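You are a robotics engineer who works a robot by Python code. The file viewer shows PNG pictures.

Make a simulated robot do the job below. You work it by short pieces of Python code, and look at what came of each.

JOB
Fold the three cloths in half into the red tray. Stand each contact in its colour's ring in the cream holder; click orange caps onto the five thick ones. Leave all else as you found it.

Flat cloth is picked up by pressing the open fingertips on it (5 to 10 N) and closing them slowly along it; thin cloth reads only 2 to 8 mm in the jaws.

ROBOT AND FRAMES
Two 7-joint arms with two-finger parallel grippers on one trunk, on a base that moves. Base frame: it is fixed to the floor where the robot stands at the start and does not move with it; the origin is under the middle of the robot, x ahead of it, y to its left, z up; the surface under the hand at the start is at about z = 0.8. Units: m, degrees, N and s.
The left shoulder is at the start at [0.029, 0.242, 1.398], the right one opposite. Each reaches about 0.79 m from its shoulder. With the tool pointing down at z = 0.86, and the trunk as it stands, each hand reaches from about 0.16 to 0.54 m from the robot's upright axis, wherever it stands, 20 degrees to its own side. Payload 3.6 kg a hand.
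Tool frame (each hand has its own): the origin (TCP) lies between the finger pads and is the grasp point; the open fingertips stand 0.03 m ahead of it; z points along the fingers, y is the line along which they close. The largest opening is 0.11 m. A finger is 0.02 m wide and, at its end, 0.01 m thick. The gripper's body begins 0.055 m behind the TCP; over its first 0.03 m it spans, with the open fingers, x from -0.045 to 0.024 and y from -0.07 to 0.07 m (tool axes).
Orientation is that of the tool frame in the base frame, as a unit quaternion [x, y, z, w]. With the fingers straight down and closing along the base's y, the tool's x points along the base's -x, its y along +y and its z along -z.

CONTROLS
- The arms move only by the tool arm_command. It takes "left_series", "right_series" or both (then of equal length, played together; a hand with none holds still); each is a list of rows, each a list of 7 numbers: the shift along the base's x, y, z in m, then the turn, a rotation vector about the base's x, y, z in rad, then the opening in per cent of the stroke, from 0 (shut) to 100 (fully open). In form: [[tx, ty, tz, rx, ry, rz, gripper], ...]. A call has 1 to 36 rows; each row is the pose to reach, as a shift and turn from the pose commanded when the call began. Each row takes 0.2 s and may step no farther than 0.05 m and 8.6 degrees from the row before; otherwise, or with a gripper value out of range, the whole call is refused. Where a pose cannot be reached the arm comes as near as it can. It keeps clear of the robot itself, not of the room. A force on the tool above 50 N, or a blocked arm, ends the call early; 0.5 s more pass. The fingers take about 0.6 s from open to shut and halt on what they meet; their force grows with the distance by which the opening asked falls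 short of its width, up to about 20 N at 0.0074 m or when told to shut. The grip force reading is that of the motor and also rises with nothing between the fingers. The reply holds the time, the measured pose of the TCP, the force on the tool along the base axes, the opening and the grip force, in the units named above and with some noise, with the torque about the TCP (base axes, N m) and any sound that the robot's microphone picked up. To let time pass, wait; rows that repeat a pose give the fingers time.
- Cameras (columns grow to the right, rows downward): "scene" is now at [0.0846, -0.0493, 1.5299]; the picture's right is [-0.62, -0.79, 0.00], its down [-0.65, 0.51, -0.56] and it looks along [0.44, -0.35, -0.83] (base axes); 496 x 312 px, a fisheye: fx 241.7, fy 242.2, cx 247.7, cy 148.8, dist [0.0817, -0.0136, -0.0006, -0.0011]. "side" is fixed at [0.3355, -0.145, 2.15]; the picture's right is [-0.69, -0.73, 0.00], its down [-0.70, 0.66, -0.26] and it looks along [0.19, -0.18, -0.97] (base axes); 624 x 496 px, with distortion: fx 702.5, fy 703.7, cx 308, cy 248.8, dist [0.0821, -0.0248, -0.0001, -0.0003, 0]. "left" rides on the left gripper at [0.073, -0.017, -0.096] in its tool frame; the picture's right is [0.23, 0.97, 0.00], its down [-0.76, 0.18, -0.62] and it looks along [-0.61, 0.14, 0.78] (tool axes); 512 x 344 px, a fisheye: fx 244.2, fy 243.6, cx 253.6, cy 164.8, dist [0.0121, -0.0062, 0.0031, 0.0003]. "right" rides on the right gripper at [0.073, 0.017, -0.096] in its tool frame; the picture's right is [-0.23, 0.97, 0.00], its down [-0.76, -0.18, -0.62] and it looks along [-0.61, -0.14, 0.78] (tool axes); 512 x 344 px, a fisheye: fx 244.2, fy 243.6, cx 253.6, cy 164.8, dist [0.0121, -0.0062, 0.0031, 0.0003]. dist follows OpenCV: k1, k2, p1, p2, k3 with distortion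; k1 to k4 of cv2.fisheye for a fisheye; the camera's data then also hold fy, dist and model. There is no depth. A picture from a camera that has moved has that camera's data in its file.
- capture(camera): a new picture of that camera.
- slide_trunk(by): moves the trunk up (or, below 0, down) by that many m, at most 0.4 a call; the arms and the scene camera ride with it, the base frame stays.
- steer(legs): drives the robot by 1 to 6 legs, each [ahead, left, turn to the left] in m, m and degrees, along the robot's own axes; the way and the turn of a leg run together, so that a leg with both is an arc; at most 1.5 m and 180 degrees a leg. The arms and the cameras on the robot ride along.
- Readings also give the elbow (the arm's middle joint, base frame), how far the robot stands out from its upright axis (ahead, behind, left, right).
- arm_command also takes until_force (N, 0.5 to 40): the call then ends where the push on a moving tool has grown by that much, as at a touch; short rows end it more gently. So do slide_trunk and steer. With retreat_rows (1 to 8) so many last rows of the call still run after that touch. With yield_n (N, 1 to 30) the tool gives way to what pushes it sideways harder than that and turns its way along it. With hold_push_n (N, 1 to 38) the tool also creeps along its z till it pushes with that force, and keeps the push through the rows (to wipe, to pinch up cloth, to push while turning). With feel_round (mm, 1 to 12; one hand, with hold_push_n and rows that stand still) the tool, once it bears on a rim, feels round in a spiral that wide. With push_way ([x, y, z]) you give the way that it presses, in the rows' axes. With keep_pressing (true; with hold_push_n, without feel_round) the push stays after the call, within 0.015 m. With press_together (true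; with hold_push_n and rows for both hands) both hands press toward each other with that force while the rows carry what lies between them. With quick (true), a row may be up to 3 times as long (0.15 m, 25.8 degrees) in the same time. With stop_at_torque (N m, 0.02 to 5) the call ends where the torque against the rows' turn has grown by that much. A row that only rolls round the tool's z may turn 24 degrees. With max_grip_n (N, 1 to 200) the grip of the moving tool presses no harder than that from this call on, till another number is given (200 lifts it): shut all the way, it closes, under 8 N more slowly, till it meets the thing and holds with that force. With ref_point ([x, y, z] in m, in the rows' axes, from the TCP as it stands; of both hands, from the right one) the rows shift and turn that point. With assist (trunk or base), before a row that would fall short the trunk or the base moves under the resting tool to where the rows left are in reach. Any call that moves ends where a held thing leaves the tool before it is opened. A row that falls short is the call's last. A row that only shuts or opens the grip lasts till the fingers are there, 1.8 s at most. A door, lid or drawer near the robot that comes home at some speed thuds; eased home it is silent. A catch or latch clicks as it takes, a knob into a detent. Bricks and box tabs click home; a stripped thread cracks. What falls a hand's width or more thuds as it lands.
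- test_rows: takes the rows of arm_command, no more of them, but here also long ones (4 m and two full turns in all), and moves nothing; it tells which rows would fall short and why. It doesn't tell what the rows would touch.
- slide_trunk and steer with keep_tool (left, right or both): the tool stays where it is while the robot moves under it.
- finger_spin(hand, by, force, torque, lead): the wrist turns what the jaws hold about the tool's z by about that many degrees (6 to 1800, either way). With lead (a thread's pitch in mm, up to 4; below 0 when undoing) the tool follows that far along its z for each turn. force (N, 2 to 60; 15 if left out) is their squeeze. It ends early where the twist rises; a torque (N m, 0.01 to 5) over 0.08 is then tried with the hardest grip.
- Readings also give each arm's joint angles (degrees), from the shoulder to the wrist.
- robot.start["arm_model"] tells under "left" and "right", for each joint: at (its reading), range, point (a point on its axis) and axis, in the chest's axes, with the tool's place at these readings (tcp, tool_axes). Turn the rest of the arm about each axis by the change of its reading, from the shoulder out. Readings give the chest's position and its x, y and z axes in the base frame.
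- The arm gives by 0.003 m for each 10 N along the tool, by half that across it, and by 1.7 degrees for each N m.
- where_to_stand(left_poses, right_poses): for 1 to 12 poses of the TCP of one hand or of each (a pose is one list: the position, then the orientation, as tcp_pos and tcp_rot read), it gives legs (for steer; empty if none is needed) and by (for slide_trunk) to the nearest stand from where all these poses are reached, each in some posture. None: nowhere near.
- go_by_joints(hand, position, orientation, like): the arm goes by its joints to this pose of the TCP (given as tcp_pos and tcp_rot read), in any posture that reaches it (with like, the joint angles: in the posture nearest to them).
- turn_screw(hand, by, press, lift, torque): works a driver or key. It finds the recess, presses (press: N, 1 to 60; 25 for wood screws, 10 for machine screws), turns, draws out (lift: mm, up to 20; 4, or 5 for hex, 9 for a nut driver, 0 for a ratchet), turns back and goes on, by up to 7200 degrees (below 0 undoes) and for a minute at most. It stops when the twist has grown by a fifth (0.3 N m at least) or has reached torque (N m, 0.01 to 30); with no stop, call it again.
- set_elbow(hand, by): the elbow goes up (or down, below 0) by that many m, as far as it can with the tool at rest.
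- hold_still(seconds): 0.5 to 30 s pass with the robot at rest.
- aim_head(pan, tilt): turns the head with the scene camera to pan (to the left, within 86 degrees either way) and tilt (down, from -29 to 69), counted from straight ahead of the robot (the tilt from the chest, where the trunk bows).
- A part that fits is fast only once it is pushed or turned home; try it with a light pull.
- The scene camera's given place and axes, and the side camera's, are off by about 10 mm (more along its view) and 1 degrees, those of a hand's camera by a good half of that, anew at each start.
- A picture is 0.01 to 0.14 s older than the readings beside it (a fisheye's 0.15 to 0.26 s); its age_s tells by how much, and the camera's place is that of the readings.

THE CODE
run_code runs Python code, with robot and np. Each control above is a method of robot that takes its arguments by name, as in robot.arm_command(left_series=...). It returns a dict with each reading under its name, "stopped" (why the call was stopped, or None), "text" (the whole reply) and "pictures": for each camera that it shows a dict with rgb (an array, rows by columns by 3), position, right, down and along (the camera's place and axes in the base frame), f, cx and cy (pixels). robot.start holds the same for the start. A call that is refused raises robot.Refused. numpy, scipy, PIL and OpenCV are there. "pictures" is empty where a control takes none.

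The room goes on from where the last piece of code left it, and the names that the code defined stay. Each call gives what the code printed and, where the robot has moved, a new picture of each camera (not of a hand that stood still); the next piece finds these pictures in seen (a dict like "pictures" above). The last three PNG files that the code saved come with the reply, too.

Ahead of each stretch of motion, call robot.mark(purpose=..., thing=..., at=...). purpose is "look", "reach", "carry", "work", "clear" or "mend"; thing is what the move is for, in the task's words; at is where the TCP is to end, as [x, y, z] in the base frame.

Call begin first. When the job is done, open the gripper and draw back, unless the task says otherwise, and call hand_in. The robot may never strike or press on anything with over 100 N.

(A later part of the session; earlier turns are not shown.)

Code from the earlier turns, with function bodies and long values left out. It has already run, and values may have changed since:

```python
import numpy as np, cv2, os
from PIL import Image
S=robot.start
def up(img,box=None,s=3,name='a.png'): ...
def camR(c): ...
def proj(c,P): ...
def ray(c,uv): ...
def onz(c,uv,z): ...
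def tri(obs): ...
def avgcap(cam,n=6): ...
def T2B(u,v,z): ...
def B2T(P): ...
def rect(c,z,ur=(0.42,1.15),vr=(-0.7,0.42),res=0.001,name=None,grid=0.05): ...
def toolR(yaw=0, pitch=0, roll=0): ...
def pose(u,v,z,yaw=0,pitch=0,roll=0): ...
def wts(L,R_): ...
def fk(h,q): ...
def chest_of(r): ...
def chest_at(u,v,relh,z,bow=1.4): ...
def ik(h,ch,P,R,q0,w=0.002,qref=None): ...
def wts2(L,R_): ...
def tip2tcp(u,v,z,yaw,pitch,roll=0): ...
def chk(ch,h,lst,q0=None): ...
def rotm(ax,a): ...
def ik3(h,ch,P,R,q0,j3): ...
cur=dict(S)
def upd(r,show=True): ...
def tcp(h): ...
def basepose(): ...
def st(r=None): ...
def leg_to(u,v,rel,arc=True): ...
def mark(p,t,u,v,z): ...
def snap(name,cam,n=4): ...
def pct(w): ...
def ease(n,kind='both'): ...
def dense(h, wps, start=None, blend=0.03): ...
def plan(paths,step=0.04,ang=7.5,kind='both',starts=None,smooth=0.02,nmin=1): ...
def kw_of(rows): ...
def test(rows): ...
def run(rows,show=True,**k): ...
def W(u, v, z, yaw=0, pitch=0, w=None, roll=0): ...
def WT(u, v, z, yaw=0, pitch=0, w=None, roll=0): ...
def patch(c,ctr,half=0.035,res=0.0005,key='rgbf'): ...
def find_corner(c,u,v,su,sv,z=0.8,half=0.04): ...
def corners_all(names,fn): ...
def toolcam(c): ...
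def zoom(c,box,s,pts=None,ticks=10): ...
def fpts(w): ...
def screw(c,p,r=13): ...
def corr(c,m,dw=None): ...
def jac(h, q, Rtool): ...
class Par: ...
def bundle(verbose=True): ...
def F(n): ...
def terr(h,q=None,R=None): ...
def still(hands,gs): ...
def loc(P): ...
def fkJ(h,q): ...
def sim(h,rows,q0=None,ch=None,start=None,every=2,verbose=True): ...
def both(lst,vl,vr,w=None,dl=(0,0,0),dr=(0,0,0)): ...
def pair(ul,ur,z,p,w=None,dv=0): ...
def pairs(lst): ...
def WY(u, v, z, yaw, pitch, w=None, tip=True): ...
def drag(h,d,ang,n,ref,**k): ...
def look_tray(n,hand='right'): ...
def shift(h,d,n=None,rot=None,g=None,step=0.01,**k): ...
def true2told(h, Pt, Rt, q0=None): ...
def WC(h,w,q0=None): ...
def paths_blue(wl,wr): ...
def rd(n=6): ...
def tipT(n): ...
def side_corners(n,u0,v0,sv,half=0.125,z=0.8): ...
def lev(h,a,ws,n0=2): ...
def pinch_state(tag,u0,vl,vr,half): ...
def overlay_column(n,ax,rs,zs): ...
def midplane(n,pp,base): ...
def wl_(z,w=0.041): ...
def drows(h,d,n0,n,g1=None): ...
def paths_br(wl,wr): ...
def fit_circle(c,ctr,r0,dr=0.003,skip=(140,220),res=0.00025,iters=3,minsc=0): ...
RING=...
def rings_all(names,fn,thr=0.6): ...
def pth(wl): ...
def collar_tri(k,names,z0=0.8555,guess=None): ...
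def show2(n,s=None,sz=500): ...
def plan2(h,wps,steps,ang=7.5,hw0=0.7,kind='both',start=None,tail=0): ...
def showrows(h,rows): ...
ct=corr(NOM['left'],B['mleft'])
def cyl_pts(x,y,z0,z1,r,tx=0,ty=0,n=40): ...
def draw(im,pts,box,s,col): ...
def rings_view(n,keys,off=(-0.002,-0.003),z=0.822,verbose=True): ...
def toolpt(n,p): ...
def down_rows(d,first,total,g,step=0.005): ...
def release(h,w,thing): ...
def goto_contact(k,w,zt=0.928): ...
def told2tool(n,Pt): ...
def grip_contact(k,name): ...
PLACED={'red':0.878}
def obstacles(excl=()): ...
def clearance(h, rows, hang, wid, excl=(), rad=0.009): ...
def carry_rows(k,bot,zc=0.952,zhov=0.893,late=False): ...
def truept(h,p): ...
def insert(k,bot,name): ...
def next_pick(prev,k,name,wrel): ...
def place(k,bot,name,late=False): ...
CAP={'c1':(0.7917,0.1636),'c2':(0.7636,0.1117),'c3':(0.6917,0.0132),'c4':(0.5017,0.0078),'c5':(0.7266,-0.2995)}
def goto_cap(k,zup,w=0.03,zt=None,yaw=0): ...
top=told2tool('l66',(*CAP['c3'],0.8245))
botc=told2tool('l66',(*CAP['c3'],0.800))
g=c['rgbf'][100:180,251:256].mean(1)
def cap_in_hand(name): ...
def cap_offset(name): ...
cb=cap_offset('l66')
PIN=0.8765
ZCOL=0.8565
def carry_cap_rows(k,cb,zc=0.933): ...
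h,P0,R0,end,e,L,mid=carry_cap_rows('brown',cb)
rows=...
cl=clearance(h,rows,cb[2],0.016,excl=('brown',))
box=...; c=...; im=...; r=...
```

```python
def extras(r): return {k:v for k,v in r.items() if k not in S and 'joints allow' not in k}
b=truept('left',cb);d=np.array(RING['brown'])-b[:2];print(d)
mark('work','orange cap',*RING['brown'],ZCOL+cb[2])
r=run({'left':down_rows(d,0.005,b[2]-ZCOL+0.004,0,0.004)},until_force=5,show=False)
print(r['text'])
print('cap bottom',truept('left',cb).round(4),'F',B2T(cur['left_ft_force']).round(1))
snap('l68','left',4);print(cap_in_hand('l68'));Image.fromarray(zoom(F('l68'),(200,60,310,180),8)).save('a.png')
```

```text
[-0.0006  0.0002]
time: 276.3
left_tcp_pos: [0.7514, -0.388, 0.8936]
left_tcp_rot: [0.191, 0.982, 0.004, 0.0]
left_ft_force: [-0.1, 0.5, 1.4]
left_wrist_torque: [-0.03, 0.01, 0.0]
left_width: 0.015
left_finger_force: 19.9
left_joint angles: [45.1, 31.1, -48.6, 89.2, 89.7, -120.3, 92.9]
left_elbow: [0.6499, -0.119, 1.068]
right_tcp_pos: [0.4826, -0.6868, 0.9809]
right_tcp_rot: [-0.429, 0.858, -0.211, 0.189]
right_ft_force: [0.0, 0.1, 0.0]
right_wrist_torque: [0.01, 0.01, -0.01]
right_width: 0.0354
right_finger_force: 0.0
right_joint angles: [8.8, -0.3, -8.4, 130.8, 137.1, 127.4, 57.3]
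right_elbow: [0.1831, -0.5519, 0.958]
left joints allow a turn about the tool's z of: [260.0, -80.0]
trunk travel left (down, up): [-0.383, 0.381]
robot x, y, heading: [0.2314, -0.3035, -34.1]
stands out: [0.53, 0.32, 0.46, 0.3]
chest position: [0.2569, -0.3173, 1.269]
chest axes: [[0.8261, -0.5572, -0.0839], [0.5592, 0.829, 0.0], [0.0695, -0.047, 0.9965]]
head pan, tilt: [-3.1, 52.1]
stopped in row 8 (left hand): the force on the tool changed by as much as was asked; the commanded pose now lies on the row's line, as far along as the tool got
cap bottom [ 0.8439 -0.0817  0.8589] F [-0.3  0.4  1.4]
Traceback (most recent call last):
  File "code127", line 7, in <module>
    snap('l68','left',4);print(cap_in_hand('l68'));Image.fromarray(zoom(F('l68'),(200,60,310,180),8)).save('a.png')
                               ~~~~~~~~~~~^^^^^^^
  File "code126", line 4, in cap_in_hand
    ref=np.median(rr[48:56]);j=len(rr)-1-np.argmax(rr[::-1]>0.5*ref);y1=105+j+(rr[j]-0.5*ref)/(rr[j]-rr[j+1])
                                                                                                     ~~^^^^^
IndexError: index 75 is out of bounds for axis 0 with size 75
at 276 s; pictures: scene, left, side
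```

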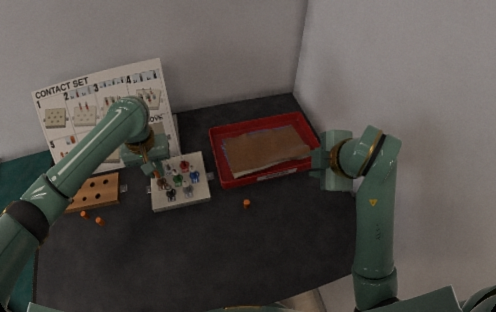

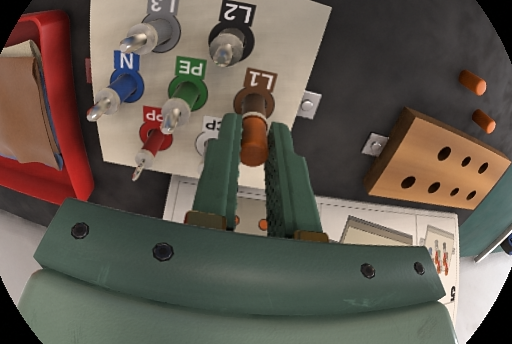

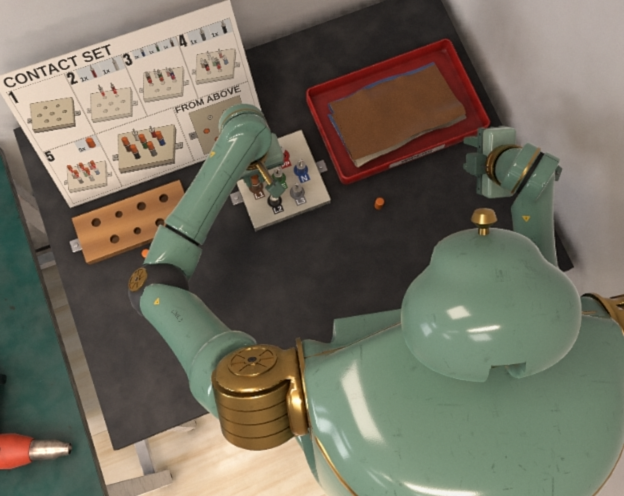

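```python
Image.fromarray(zoom(F('l68'),(220,90,290,180),10)).save('a.png')
rows=np.array([[0,0,-z,0,0,0,0] for z in np.arange(0.002,0.0121,0.002)])
r=run({'left':rows},until_force=22,show=False)
print(r['stopped'],extras(r))
print('cap bottom',truept('left',cb).round(4),'F',B2T(cur['left_ft_force']).round(1),cur['left_width'])
snap('l69','left',4);Image.fromarray(zoom(F('l69'),(220,90,290,180),10)).save('b.png')
```

```text
None {'heard': 'snap'}
cap bottom [ 0.8447 -0.0815  0.855 ] F [-0.9  1.9 19.5] 0.0149
at 278 s; pictures: scene, left, side, a.png, b.png
```

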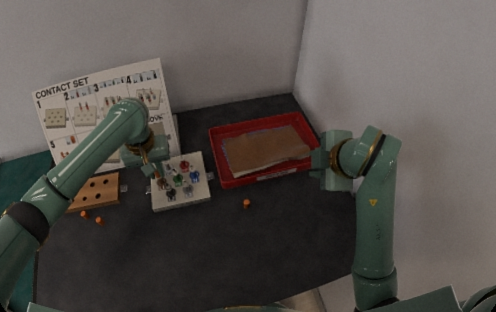

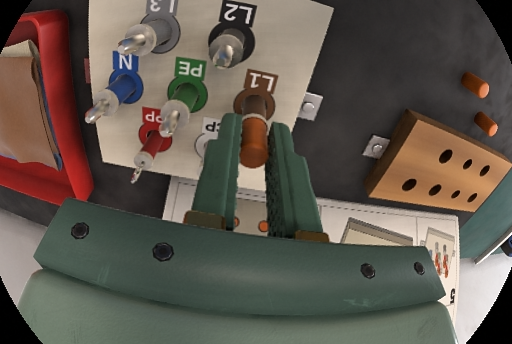

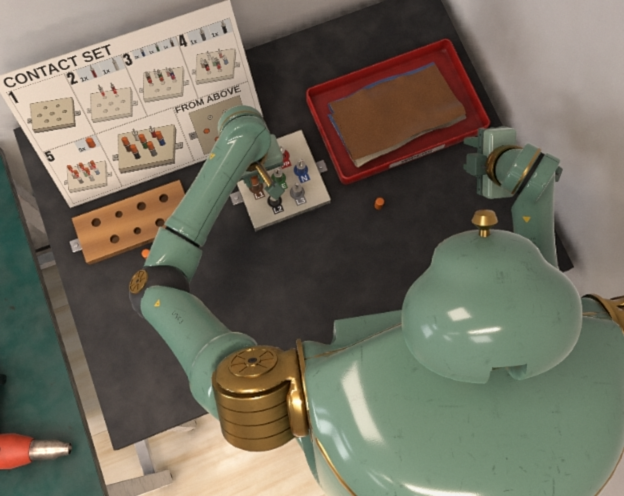

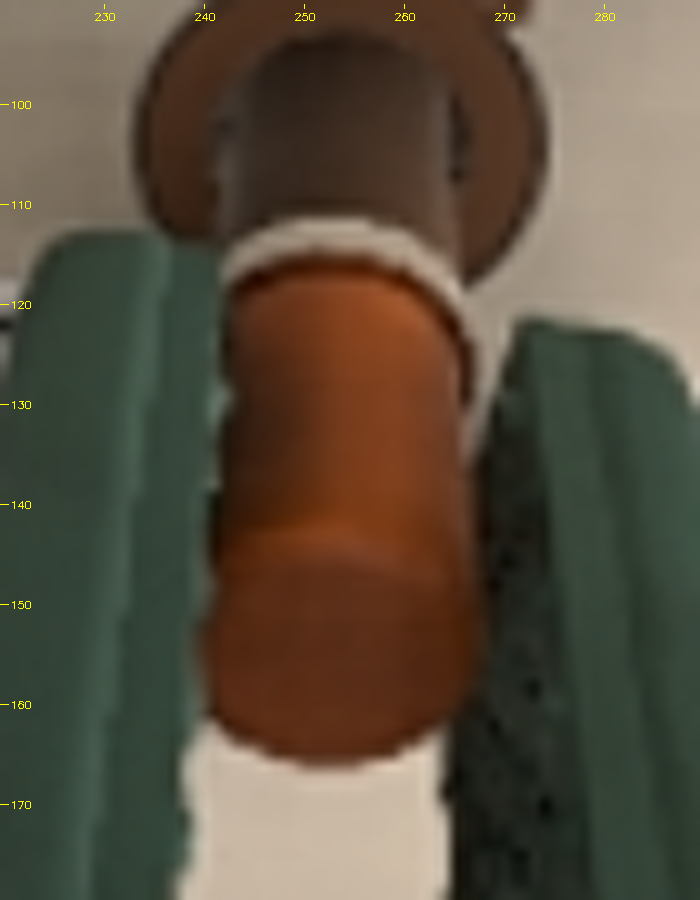

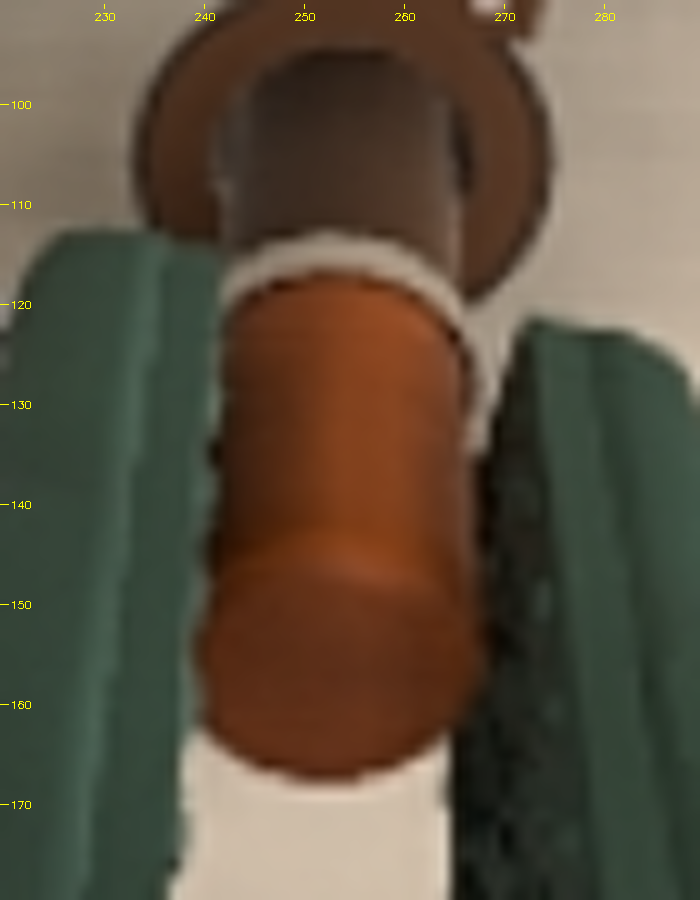

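```python
print(B2T(tcp('left')[0]).round(4))
r=run({'left':np.array([[0,0,z,0,0,0,0] for z in (0.006,0.011,0.0145,0.0145)])},show=False)
print(r['stopped'],extras(r),B2T(tcp('left')[0]).round(4))
print('cap bottom',truept('left',cb).round(4),'F',B2T(cur['left_ft_force']).round(1),cur['left_width'])
snap('l70','left',4);Image.fromarray(np.hstack([zoom(F(n),(220,80,290,180),7) for n in('l69','l70')])).save('a.png')
```

```text
[ 0.8425 -0.0793  0.8897]
None {} [ 0.8417 -0.0795  0.8953]
cap bottom [ 0.8438 -0.0819  0.8607] F [ 1.5  0.5 -1.2] 0.0149
at 279 s; pictures: scene, left, side, a.png
```

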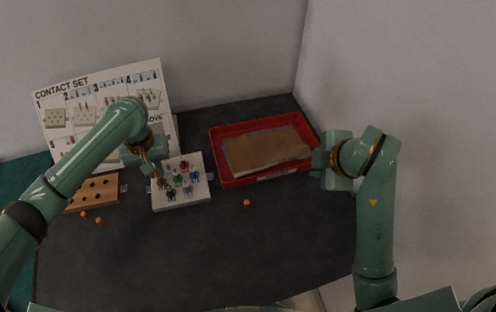

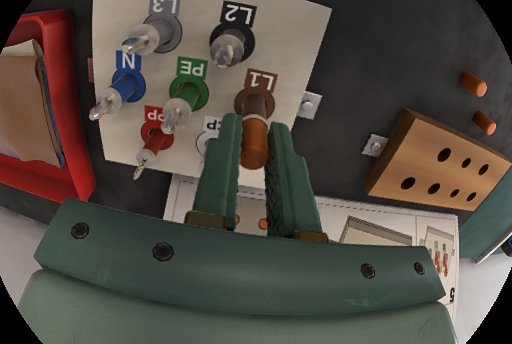

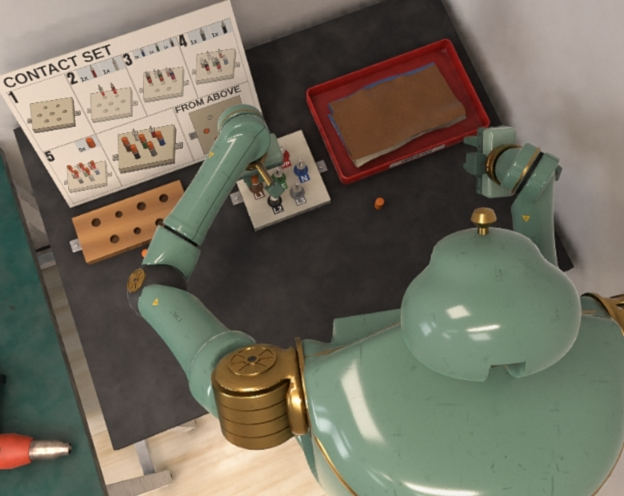

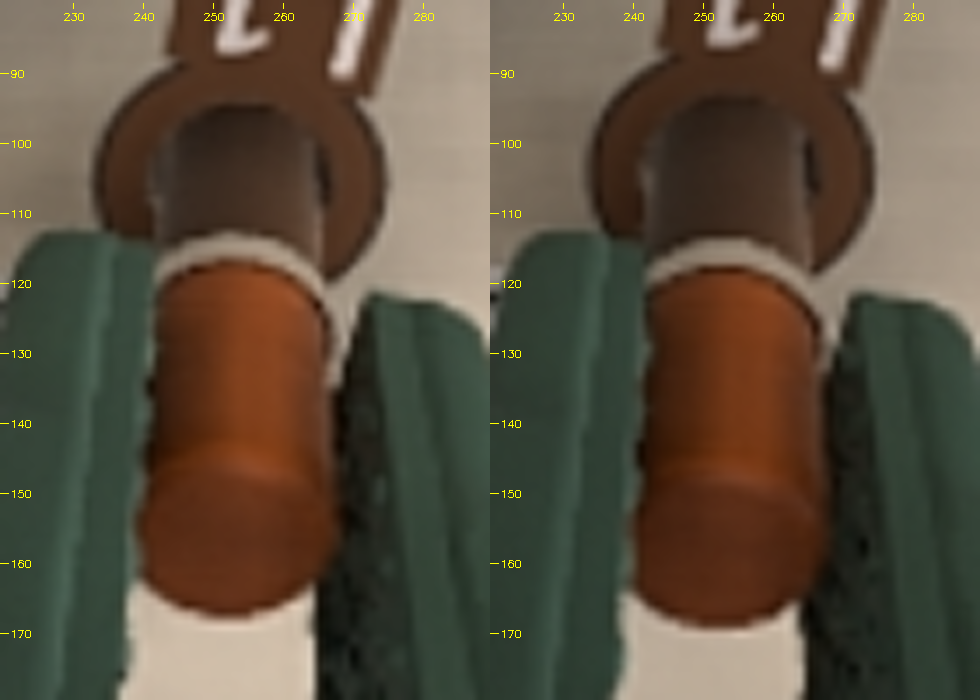

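```python
def reseat():
    r=run({'left':np.array([[0,0,-z,0,0,0,0] for z in (0.004,0.008,0.011,0.014)])},until_force=4,show=False)
    print('reseat',r['stopped'] is not None,extras(r),B2T(tcp('left')[0]).round(4),'F',B2T(cur['left_ft_force']).round(1));return r
def grip_cap(name):
    r=run(still(['left'],[0,0]),show=False)
    print('w',cur['left_width'],'gf',cur['left_finger_force'],'F',B2T(cur['left_ft_force']).round(1),r.get('stopped'))
    snap(name,'left',6);cb=cap_offset(name)
    box=(220,100,290,180);im=zoom(F(name),box,8)
    draw(im,proj(ct,cyl_pts(cb[0],0,cb[2]-0.0255,0.06,0.0081)[0]),box,8,(0,255,255));draw(im,proj(ct,cyl_pts(cb[0],0,cb[2],0.06,0.0081)[0]),box,8,(255,255,0))
    Image.fromarray(im).save('a.png');return cb
def next_cap(prev,k,name):
    release('left',0.029,'orange cap');PLACED[prev]=0.883
    rows,e=goto_cap(k,0.92)
    cl=clearance('left',rows,0,0.03,excl=(prev,));print(cl)
    if not(test(rows) and cl[0]>0.004): showrows('left',rows);return None
    mark('reach','orange cap',*e)
    r=run(rows,show=False);err=B2T(tcp('left')[0])-e;Fv=B2T(cur['left_ft_force'])
    print(r['stopped'],extras(r),'err',err.round(4),'F',Fv.round(1),'elbow',B2T(cur['left_elbow']).round(3),cur['left_joint angles'])
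    if r['stopped'] or abs(err).max()>0.0025 or abs(Fv).max()>2.5: return None
    return grip_cap(name)
r=reseat()
if r['stopped']: cb=next_cap('brown','c2','l71')
```

```text
reseat True {'stopped in row 4 (left hand)': "the force on the tool changed by as much as was asked; the commanded pose now lies on the row's line, as far along as the tool got"} [ 0.8416 -0.0789  0.8903] F [ 1.3  0.3 -0.4]
(np.float64(0.0106), 'green', array([ 0.842, -0.079,  0.89 ]))
test 10 rows: every row is in reach
None {} err [-0.001  -0.0005 -0.0001] F [-0.1  0.7 -0.3] elbow [0.537 0.276 1.102] [15.9, 59.3, -34.9, 102.6, 83.2, -94.1, 69.2]
w 0.0152 gf 19.8 F [-0.   0.5 -0.1] None
edges 117.08 166.8 x bottom -0.0014 x top -0.0014 z bottom 0.0359
at 284 s; pictures: scene, left, side, a.png
```

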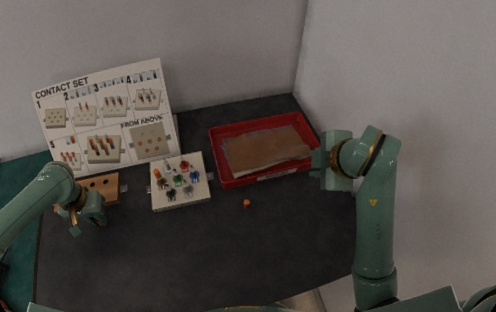

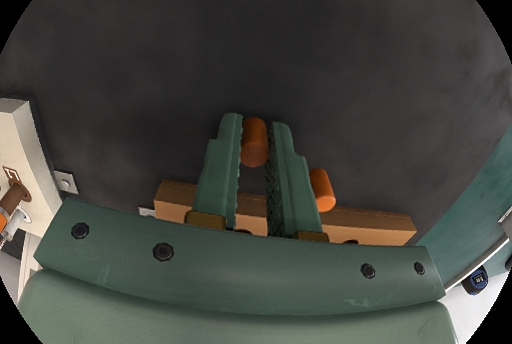

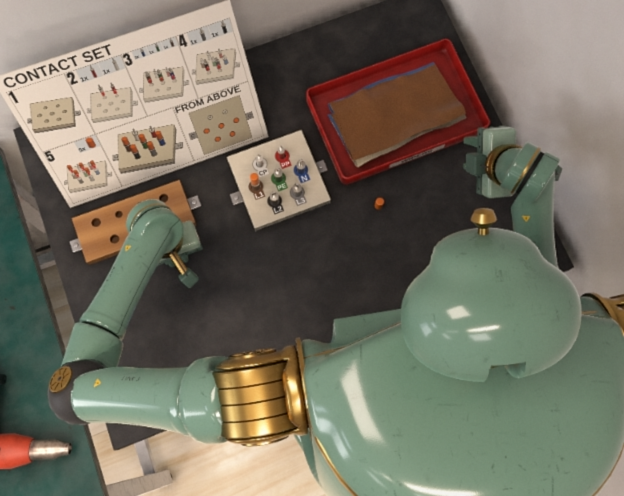

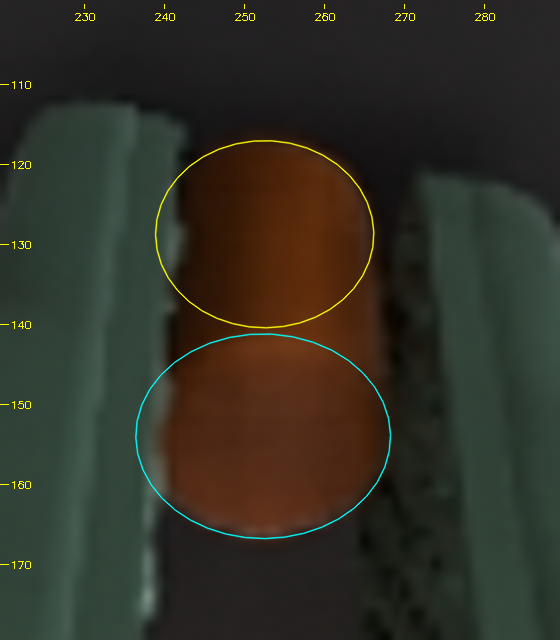

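```python
def cap_carry(k,cb,zc=0.938):
    h,P0,R0,end,e,L,mid=carry_cap_rows(k,cb)
    s2=min(0.11,L-0.05)
    rows=plan2(h,[(T2B(P0[0],P0[1],0.858),R0,0),mid(s2*0.35,0.90),mid(s2,zc),mid(L-0.012,zc),mid(L,e[2]+0.006),end],[0.02,0.04,0.045,0.045,0.02,0.015],hw0=0.5)
    cl=clearance(h,rows,cb[2],0.016,excl=(k,));print(cl)
    if not(test(rows) and cl[0]>0.008): showrows(h,rows);return False
    mark('carry','orange cap',*e)
    r=run(rows,show=False);print(r['stopped'],extras(r),(B2T(tcp('left')[0])-e).round(4),cur['left_width'])
    return not r['stopped']
def cap_on(k,cb,name):
    b=truept('left',cb);d=np.array(RING[k])-b[:2];print('hover',b.round(4),'corr',d.round(4))
    mark('work','orange cap',*RING[k],ZCOL+cb[2])
    r=run({'left':down_rows(d,0.005,b[2]-ZCOL+0.004,0,0.005)},until_force=5,show=False)
    b=truept('left',cb);print('touch',b.round(4),'F',B2T(cur['left_ft_force']).round(1),r['stopped'] is not None,r.get('heard'))
    heard=r.get('heard')
    if b[2]>0.861:
        snap(name,'left',4);Image.fromarray(zoom(F(name),(200,60,310,180),8)).save('a.png');return False
    r=run({'left':np.array([[0,0,-z,0,0,0,0] for z in (0.003,0.006,0.009,0.012)])},until_force=24,show=False)
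    print('press',truept('left',cb).round(4),'F',B2T(cur['left_ft_force']).round(1),r['stopped'],r.get('heard'))
    heard=heard or r.get('heard');snap(name+'p','left',3)
    if not heard or r['stopped']:
        Image.fromarray(zoom(F(name+'p'),(220,80,290,180),8)).save('a.png');return False
    r=run({'left':np.array([[0,0,z,0,0,0,0] for z in (0.007,0.013,0.016,0.016)])},show=False)
    print('pull',truept('left',cb).round(4),'F',B2T(cur['left_ft_force']).round(1),r['stopped'],r.get('heard'))
    snap(name,'left',3);Image.fromarray(np.hstack([zoom(F(n),(220,80,290,180),7) for n in(name+'p',name)])).save('a.png')
    return True
if cap_carry('green',cb): ok=cap_on('green',cb,'l72');print(ok)
```

```text
(np.float64(0.0142), 'brown', array([ 0.842, -0.127,  0.919]))
test 10 rows: every row is in reach
None {} [ 0.0005 -0.0006  0.0007] 0.0152
hover [ 0.8444 -0.1299  0.8852] corr [-0.0005  0.0003]
touch [ 0.8439 -0.1295  0.8587] F [0.4 0.7 1.7] True None
press [ 0.8451 -0.1301  0.854 ] F [-0.9  1.  17.2] None snap
pull [ 0.8437 -0.1294  0.8622] F [ 0.1  0.5 -0.8] None None
True
at 290 s; pictures: scene, left, side, a.png
```

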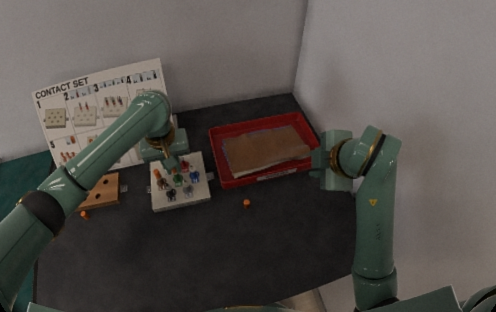

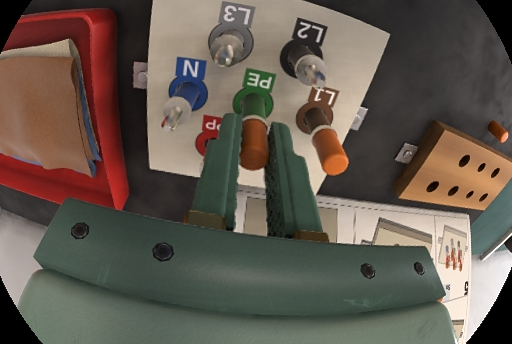

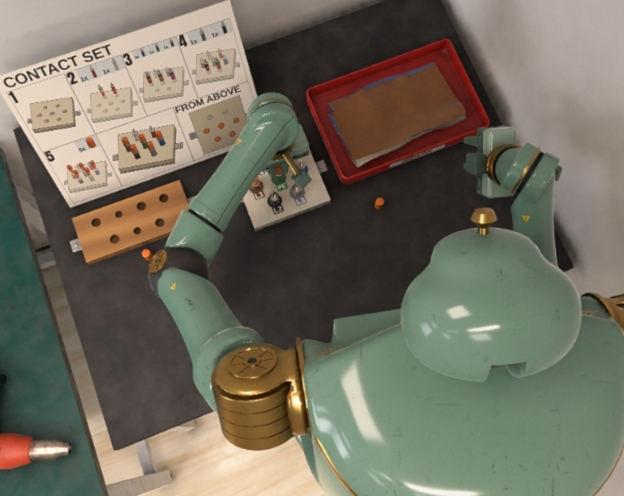

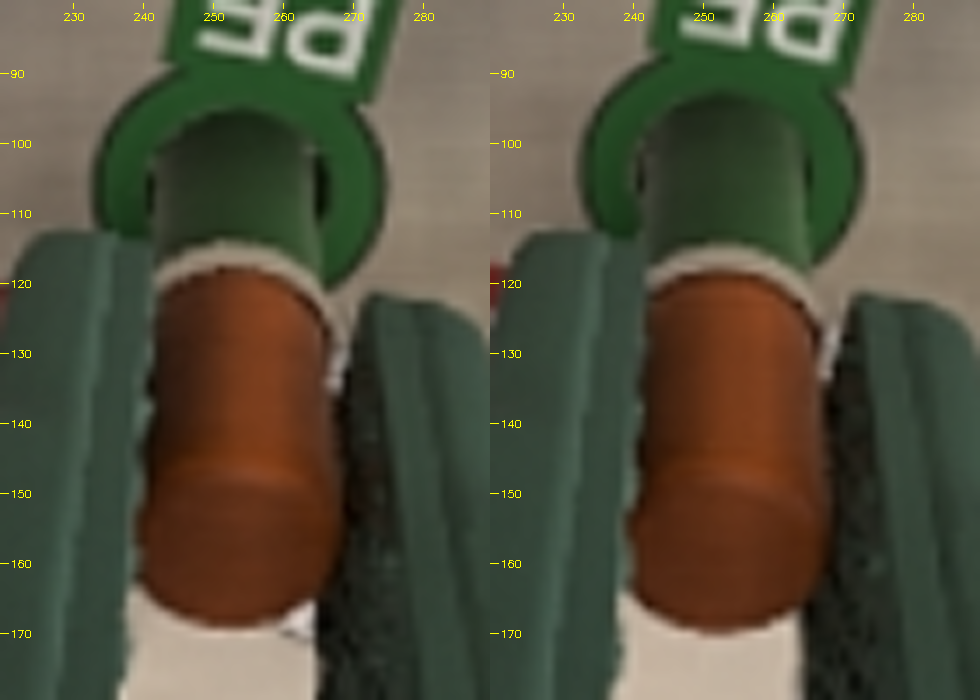

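```python
r=reseat()
if r['stopped']: cb=next_cap('green','c1','l73')
```

```text
reseat True {'stopped in row 4 (left hand)': "the force on the tool changed by as much as was asked; the commanded pose now lies on the row's line, as far along as the tool got"} [ 0.8421 -0.1278  0.8891] F [0.4 0.4 1.2]
(np.float64(0.0017), 'brown', array([ 0.841, -0.123,  0.912]))
test 12 rows: every row is in reach
   [ 0.842  -0.1277  0.9036] [-0.  0. -0.] 26.4
   [ 0.8401 -0.1172  0.9234] [-0.  0. -0.] 26.4
   [ 0.8338 -0.0811  0.9291] [-0.1  0.  -0. ] 26.6
   [ 0.8261 -0.0372  0.9268] [-0.2  0.  -0.1] 27.2
   [0.8184 0.006  0.9196] [-0.2  0.  -0.1] 27.3
   [0.8109 0.0491 0.9104] [-0.2  0.  -0.1] 27.3
   [0.8033 0.0922 0.9013] [-0.2  0.  -0.1] 27.3
   [0.7959 0.134  0.8919] [-0.2  0.  -0.1] 27.3
   [0.7916 0.1586 0.878 ] [-0.2  0.  -0.1] 27.3
   [0.7904 0.1655 0.8613] [-0.2  0.  -0.1] 27.3
   [0.7904 0.1655 0.8442] [-0.2  0.  -0.1] 27.3
   [0.7904 0.1655 0.8357] [-0.2  0.  -0.1] 27.3
at 292 s; pictures: scene, left, side
```

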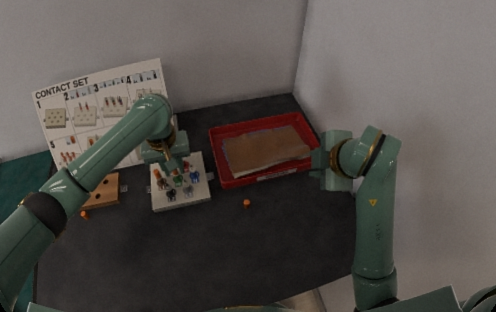

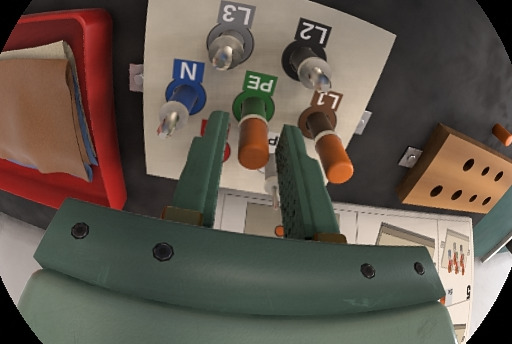

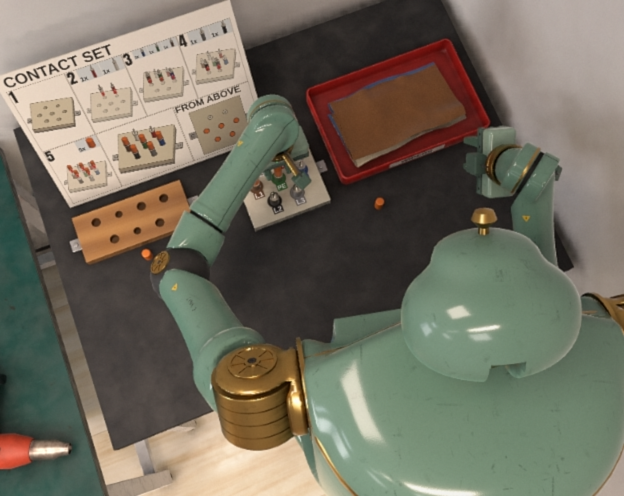

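```python
edge=B2T(onz(F('l52'),np.array([[260.,81.]]),0.820)[0]);print('rack edge',edge.round(4))
def fetch_cap(prev,k,name,zup=0.93):
    rows,e=goto_cap(k,zup,zt=zup+0.005)
    cl=clearance('left',rows,0,0.03,excl=(prev,));print(cl)
    if not(test(rows) and cl[0]>0.006): showrows('left',rows);return None
    mark('reach','orange cap',*e)
    r=run(rows,show=False);err=B2T(tcp('left')[0])-e;Fv=B2T(cur['left_ft_force'])
    print(r['stopped'],extras(r),'err',err.round(4),'F',Fv.round(1),'elbow',B2T(cur['left_elbow']).round(3),cur['left_joint angles'])
    if r['stopped'] or abs(err).max()>0.0025 or abs(Fv).max()>2.5: return None
    return grip_cap(name)
if edge[0]>0.808: cb=fetch_cap('green','c1','l73')
```

```text
rack edge [0.8159 0.1639 0.82  ]
(np.float64(0.0045), 'brown', array([ 0.842, -0.126,  0.914]))
test 12 rows: every row is in reach
   [ 0.842  -0.1277  0.9041] [-0.  0. -0.] 26.4
   [ 0.8413 -0.1238  0.9266] [-0.  0. -0.] 26.4
   [ 0.8359 -0.0929  0.9341] [-0.  0. -0.] 26.5
   [ 0.828  -0.0481  0.9327] [-0.2  0.  -0.1] 27.0
   [ 0.8201 -0.0032  0.9258] [-0.2  0.  -0.1] 27.3
   [0.8123 0.0412 0.9151] [-0.2  0.  -0.1] 27.3
   [0.8044 0.0855 0.9045] [-0.2  0.  -0.1] 27.3
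   [0.7967 0.1294 0.8937] [-0.2  0.  -0.1] 27.3
   [0.7918 0.1572 0.8794] [-0.2  0.  -0.1] 27.3
   [0.7904 0.1655 0.8623] [-0.2  0.  -0.1] 27.3
   [0.7904 0.1655 0.8445] [-0.2  0.  -0.1] 27.3
   [0.7904 0.1655 0.8357] [-0.2  0.  -0.1] 27.3
at 292 s; pictures: scene, side
```

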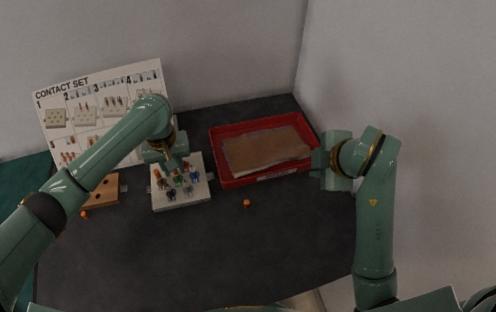

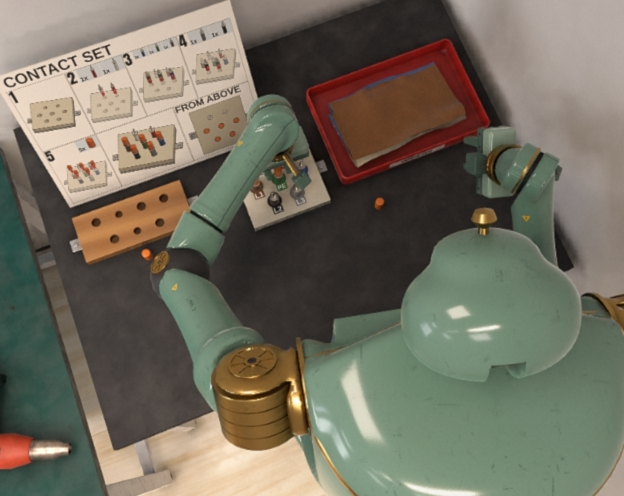

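```python
def fetch_cap(prev,k,name,zup=0.93):
    rows,e=goto_cap(k,zup,zt=zup+0.005)
    cl=clearance('left',rows,0,0.03,excl=(prev,));print(cl)
    if not(test(rows) and cl[0]>0.004): showrows('left',rows);return None
    mark('reach','orange cap',*e)
    r=run(rows,show=False);err=B2T(tcp('left')[0])-e;Fv=B2T(cur['left_ft_force'])
    print(r['stopped'],extras(r),'err',err.round(4),'F',Fv.round(1),'elbow',B2T(cur['left_elbow']).round(3),cur['left_joint angles'])
    if r['stopped'] or abs(err).max()>0.0025 or abs(Fv).max()>2.5: return None
    return grip_cap(name)
cb=fetch_cap('green','c1','l73')
```

```text
(np.float64(0.0045), 'brown', array([ 0.842, -0.126,  0.914]))
test 12 rows: every row is in reach
None {} err [-0.0001  0.0011 -0.0008] F [-0.4  0.3  0.2] elbow [0.537 0.28  1.108] [15.9, 60.2, -30.0, 92.6, 86.1, -91.3, 56.4]
w 0.0152 gf 20.0 F [-0.1  0.7  0.3] None
edges 115.41 165.94 x bottom -0.0003 x top -0.0008 z bottom 0.036
at 296 s; pictures: scene, left, side, a.png
```

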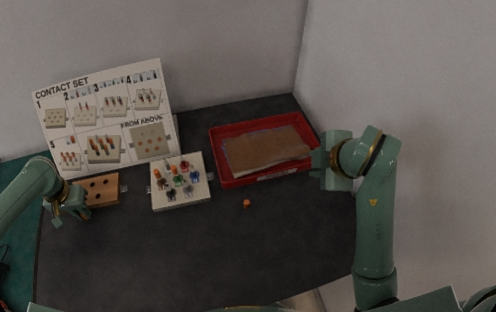

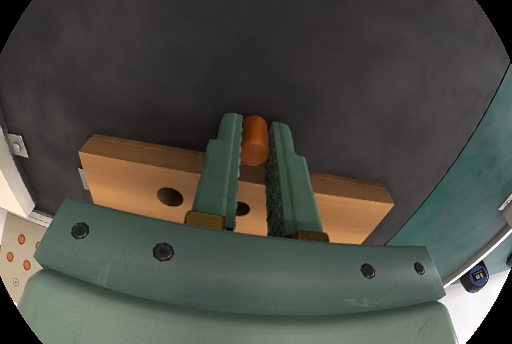

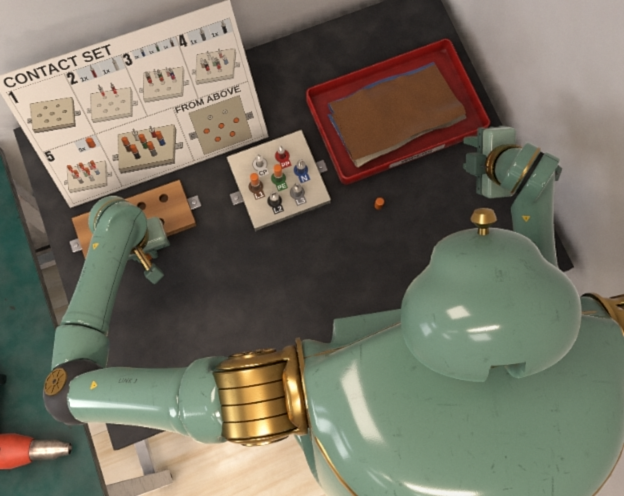

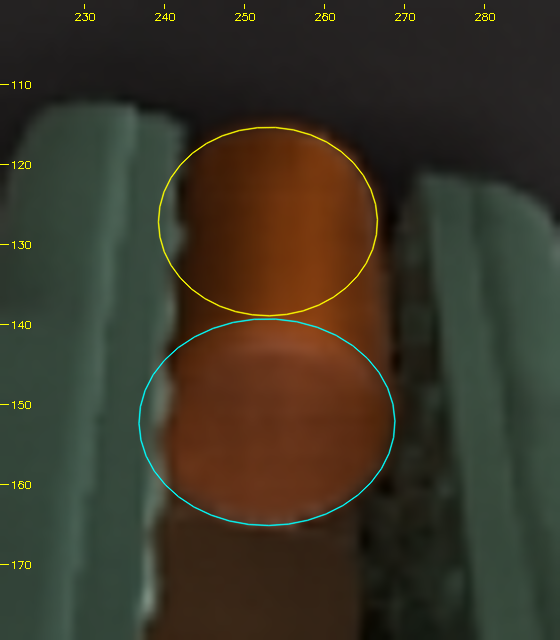

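```python
if cap_carry('blue',cb): ok=cap_on('blue',cb,'l74');print(ok)
```

```text
(np.float64(0.0141), 'green', array([ 0.844, -0.175,  0.919]))
test 12 rows: every row is in reach
None {} [ 0.0001 -0.001   0.0001] 0.0152
hover [ 0.8445 -0.1782  0.8845] corr [-0.0002  0.0007]
touch [ 0.8444 -0.177   0.8584] F [ 0.2  0.1 -0.2] True None
press [ 0.8455 -0.1778  0.8539] F [-0.7  1.5 17.3] None snap
pull [ 0.8445 -0.1771  0.8618] F [ 0.8  0.5 -0.3] None None
True
at 303 s; pictures: scene, left, side, a.png
```

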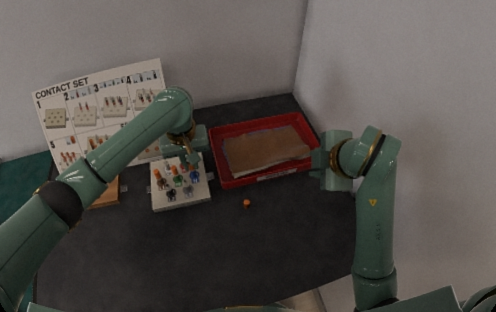

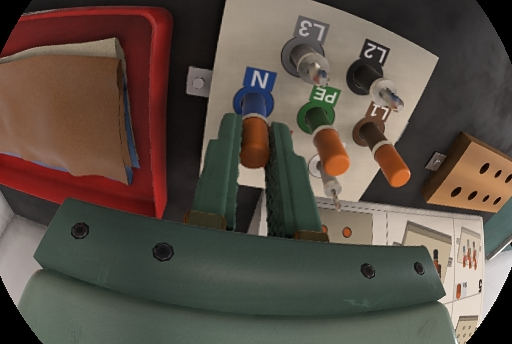

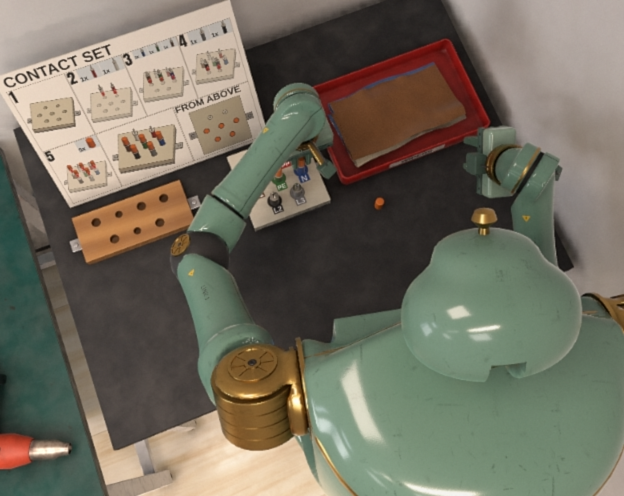

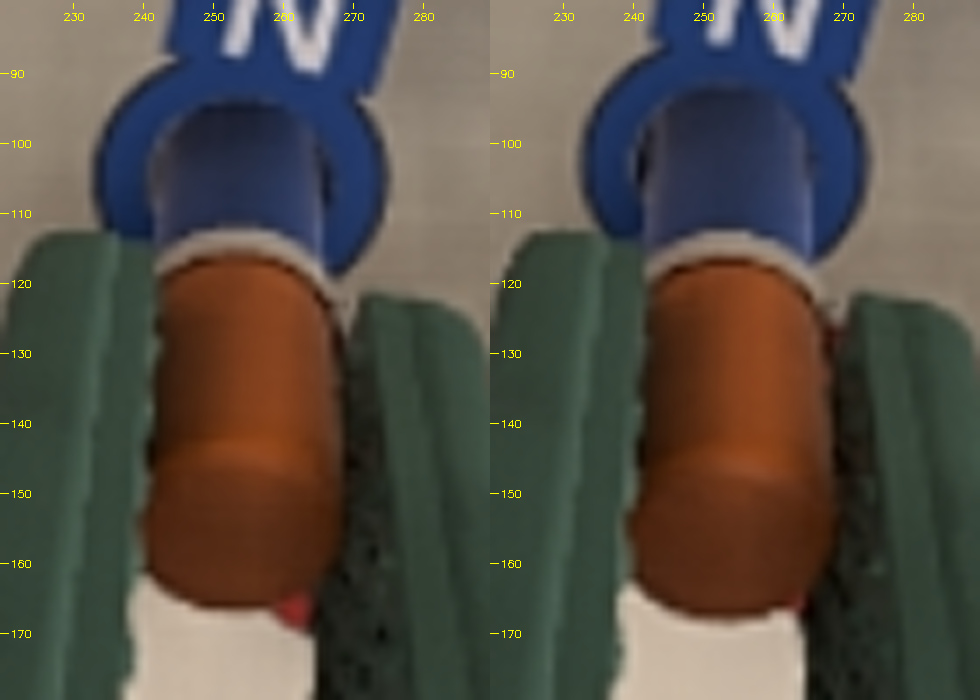

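```python
r=reseat()
if r['stopped']:
    release('left',0.029,'orange cap');PLACED['blue']=0.883
    cb=fetch_cap('blue','c5','l75',zup=0.924)
```

```text
reseat True {'stopped in row 4 (left hand)': "the force on the tool changed by as much as was asked; the commanded pose now lies on the row's line, as far along as the tool got"} [ 0.8442 -0.1754  0.8888] F [-0.   0.9  1.3]
(np.float64(0.0056), 'green', array([ 0.844, -0.175,  0.904]))
test 9 rows: every row is in reach
None {} err [-0.0004 -0.     -0.0003] F [-0.2  0.2 -0.2] elbow [ 0.632 -0.025  1.04 ] [45.6, 2.3, -67.7, 75.7, 74.6, -112.1, 111.0]
w 0.0147 gf 20.0 F [-0.   0.3 -0.4] None
edges 116.14 165.85 x bottom -0.0011 x top -0.0013 z bottom 0.0366
at 308 s; pictures: scene, left, side, a.png
```

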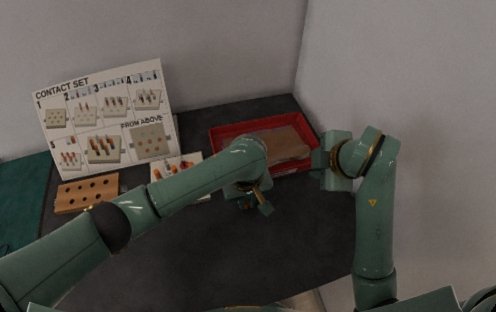

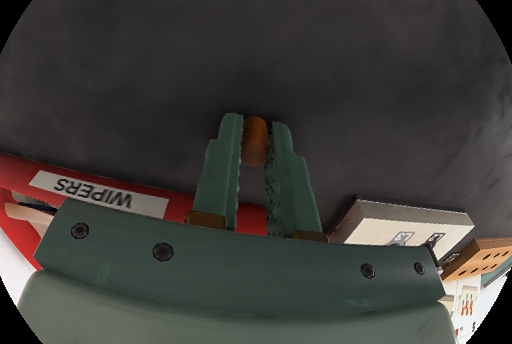

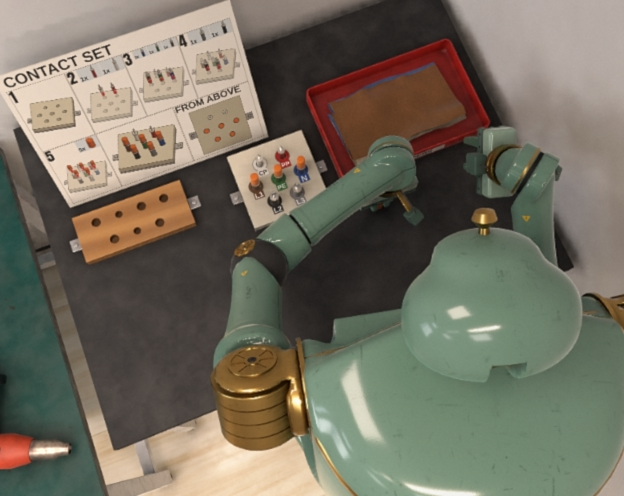

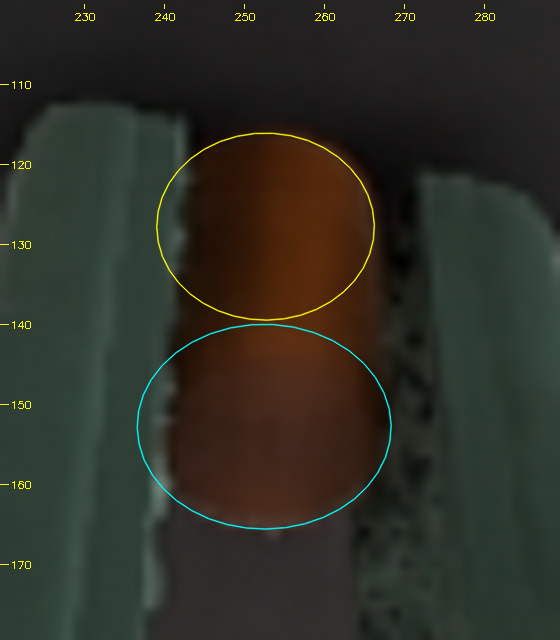

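```python
if cap_carry('grey',cb,zc=0.934): ok=cap_on('grey',cb,'l76');print(ok)
```

```text
(np.float64(0.0175), 'black', array([ 0.801, -0.152,  0.92 ]))
test 7 rows: every row is in reach
None {} [ 0.0002  0.0008 -0.0004] 0.0147
hover [ 0.8027 -0.1528  0.8841] corr [-0.0002 -0.001 ]
touch [ 0.8022 -0.1547  0.8574] F [-0.4  0.9  1.7] True None
press [ 0.8033 -0.1544  0.8541] F [-0.2  2.2 21.4] None snap
pull [ 0.8027 -0.1538  0.861 ] F [ 1.1  0.3 -1. ] None None
True
at 314 s; pictures: scene, left, side, a.png
```

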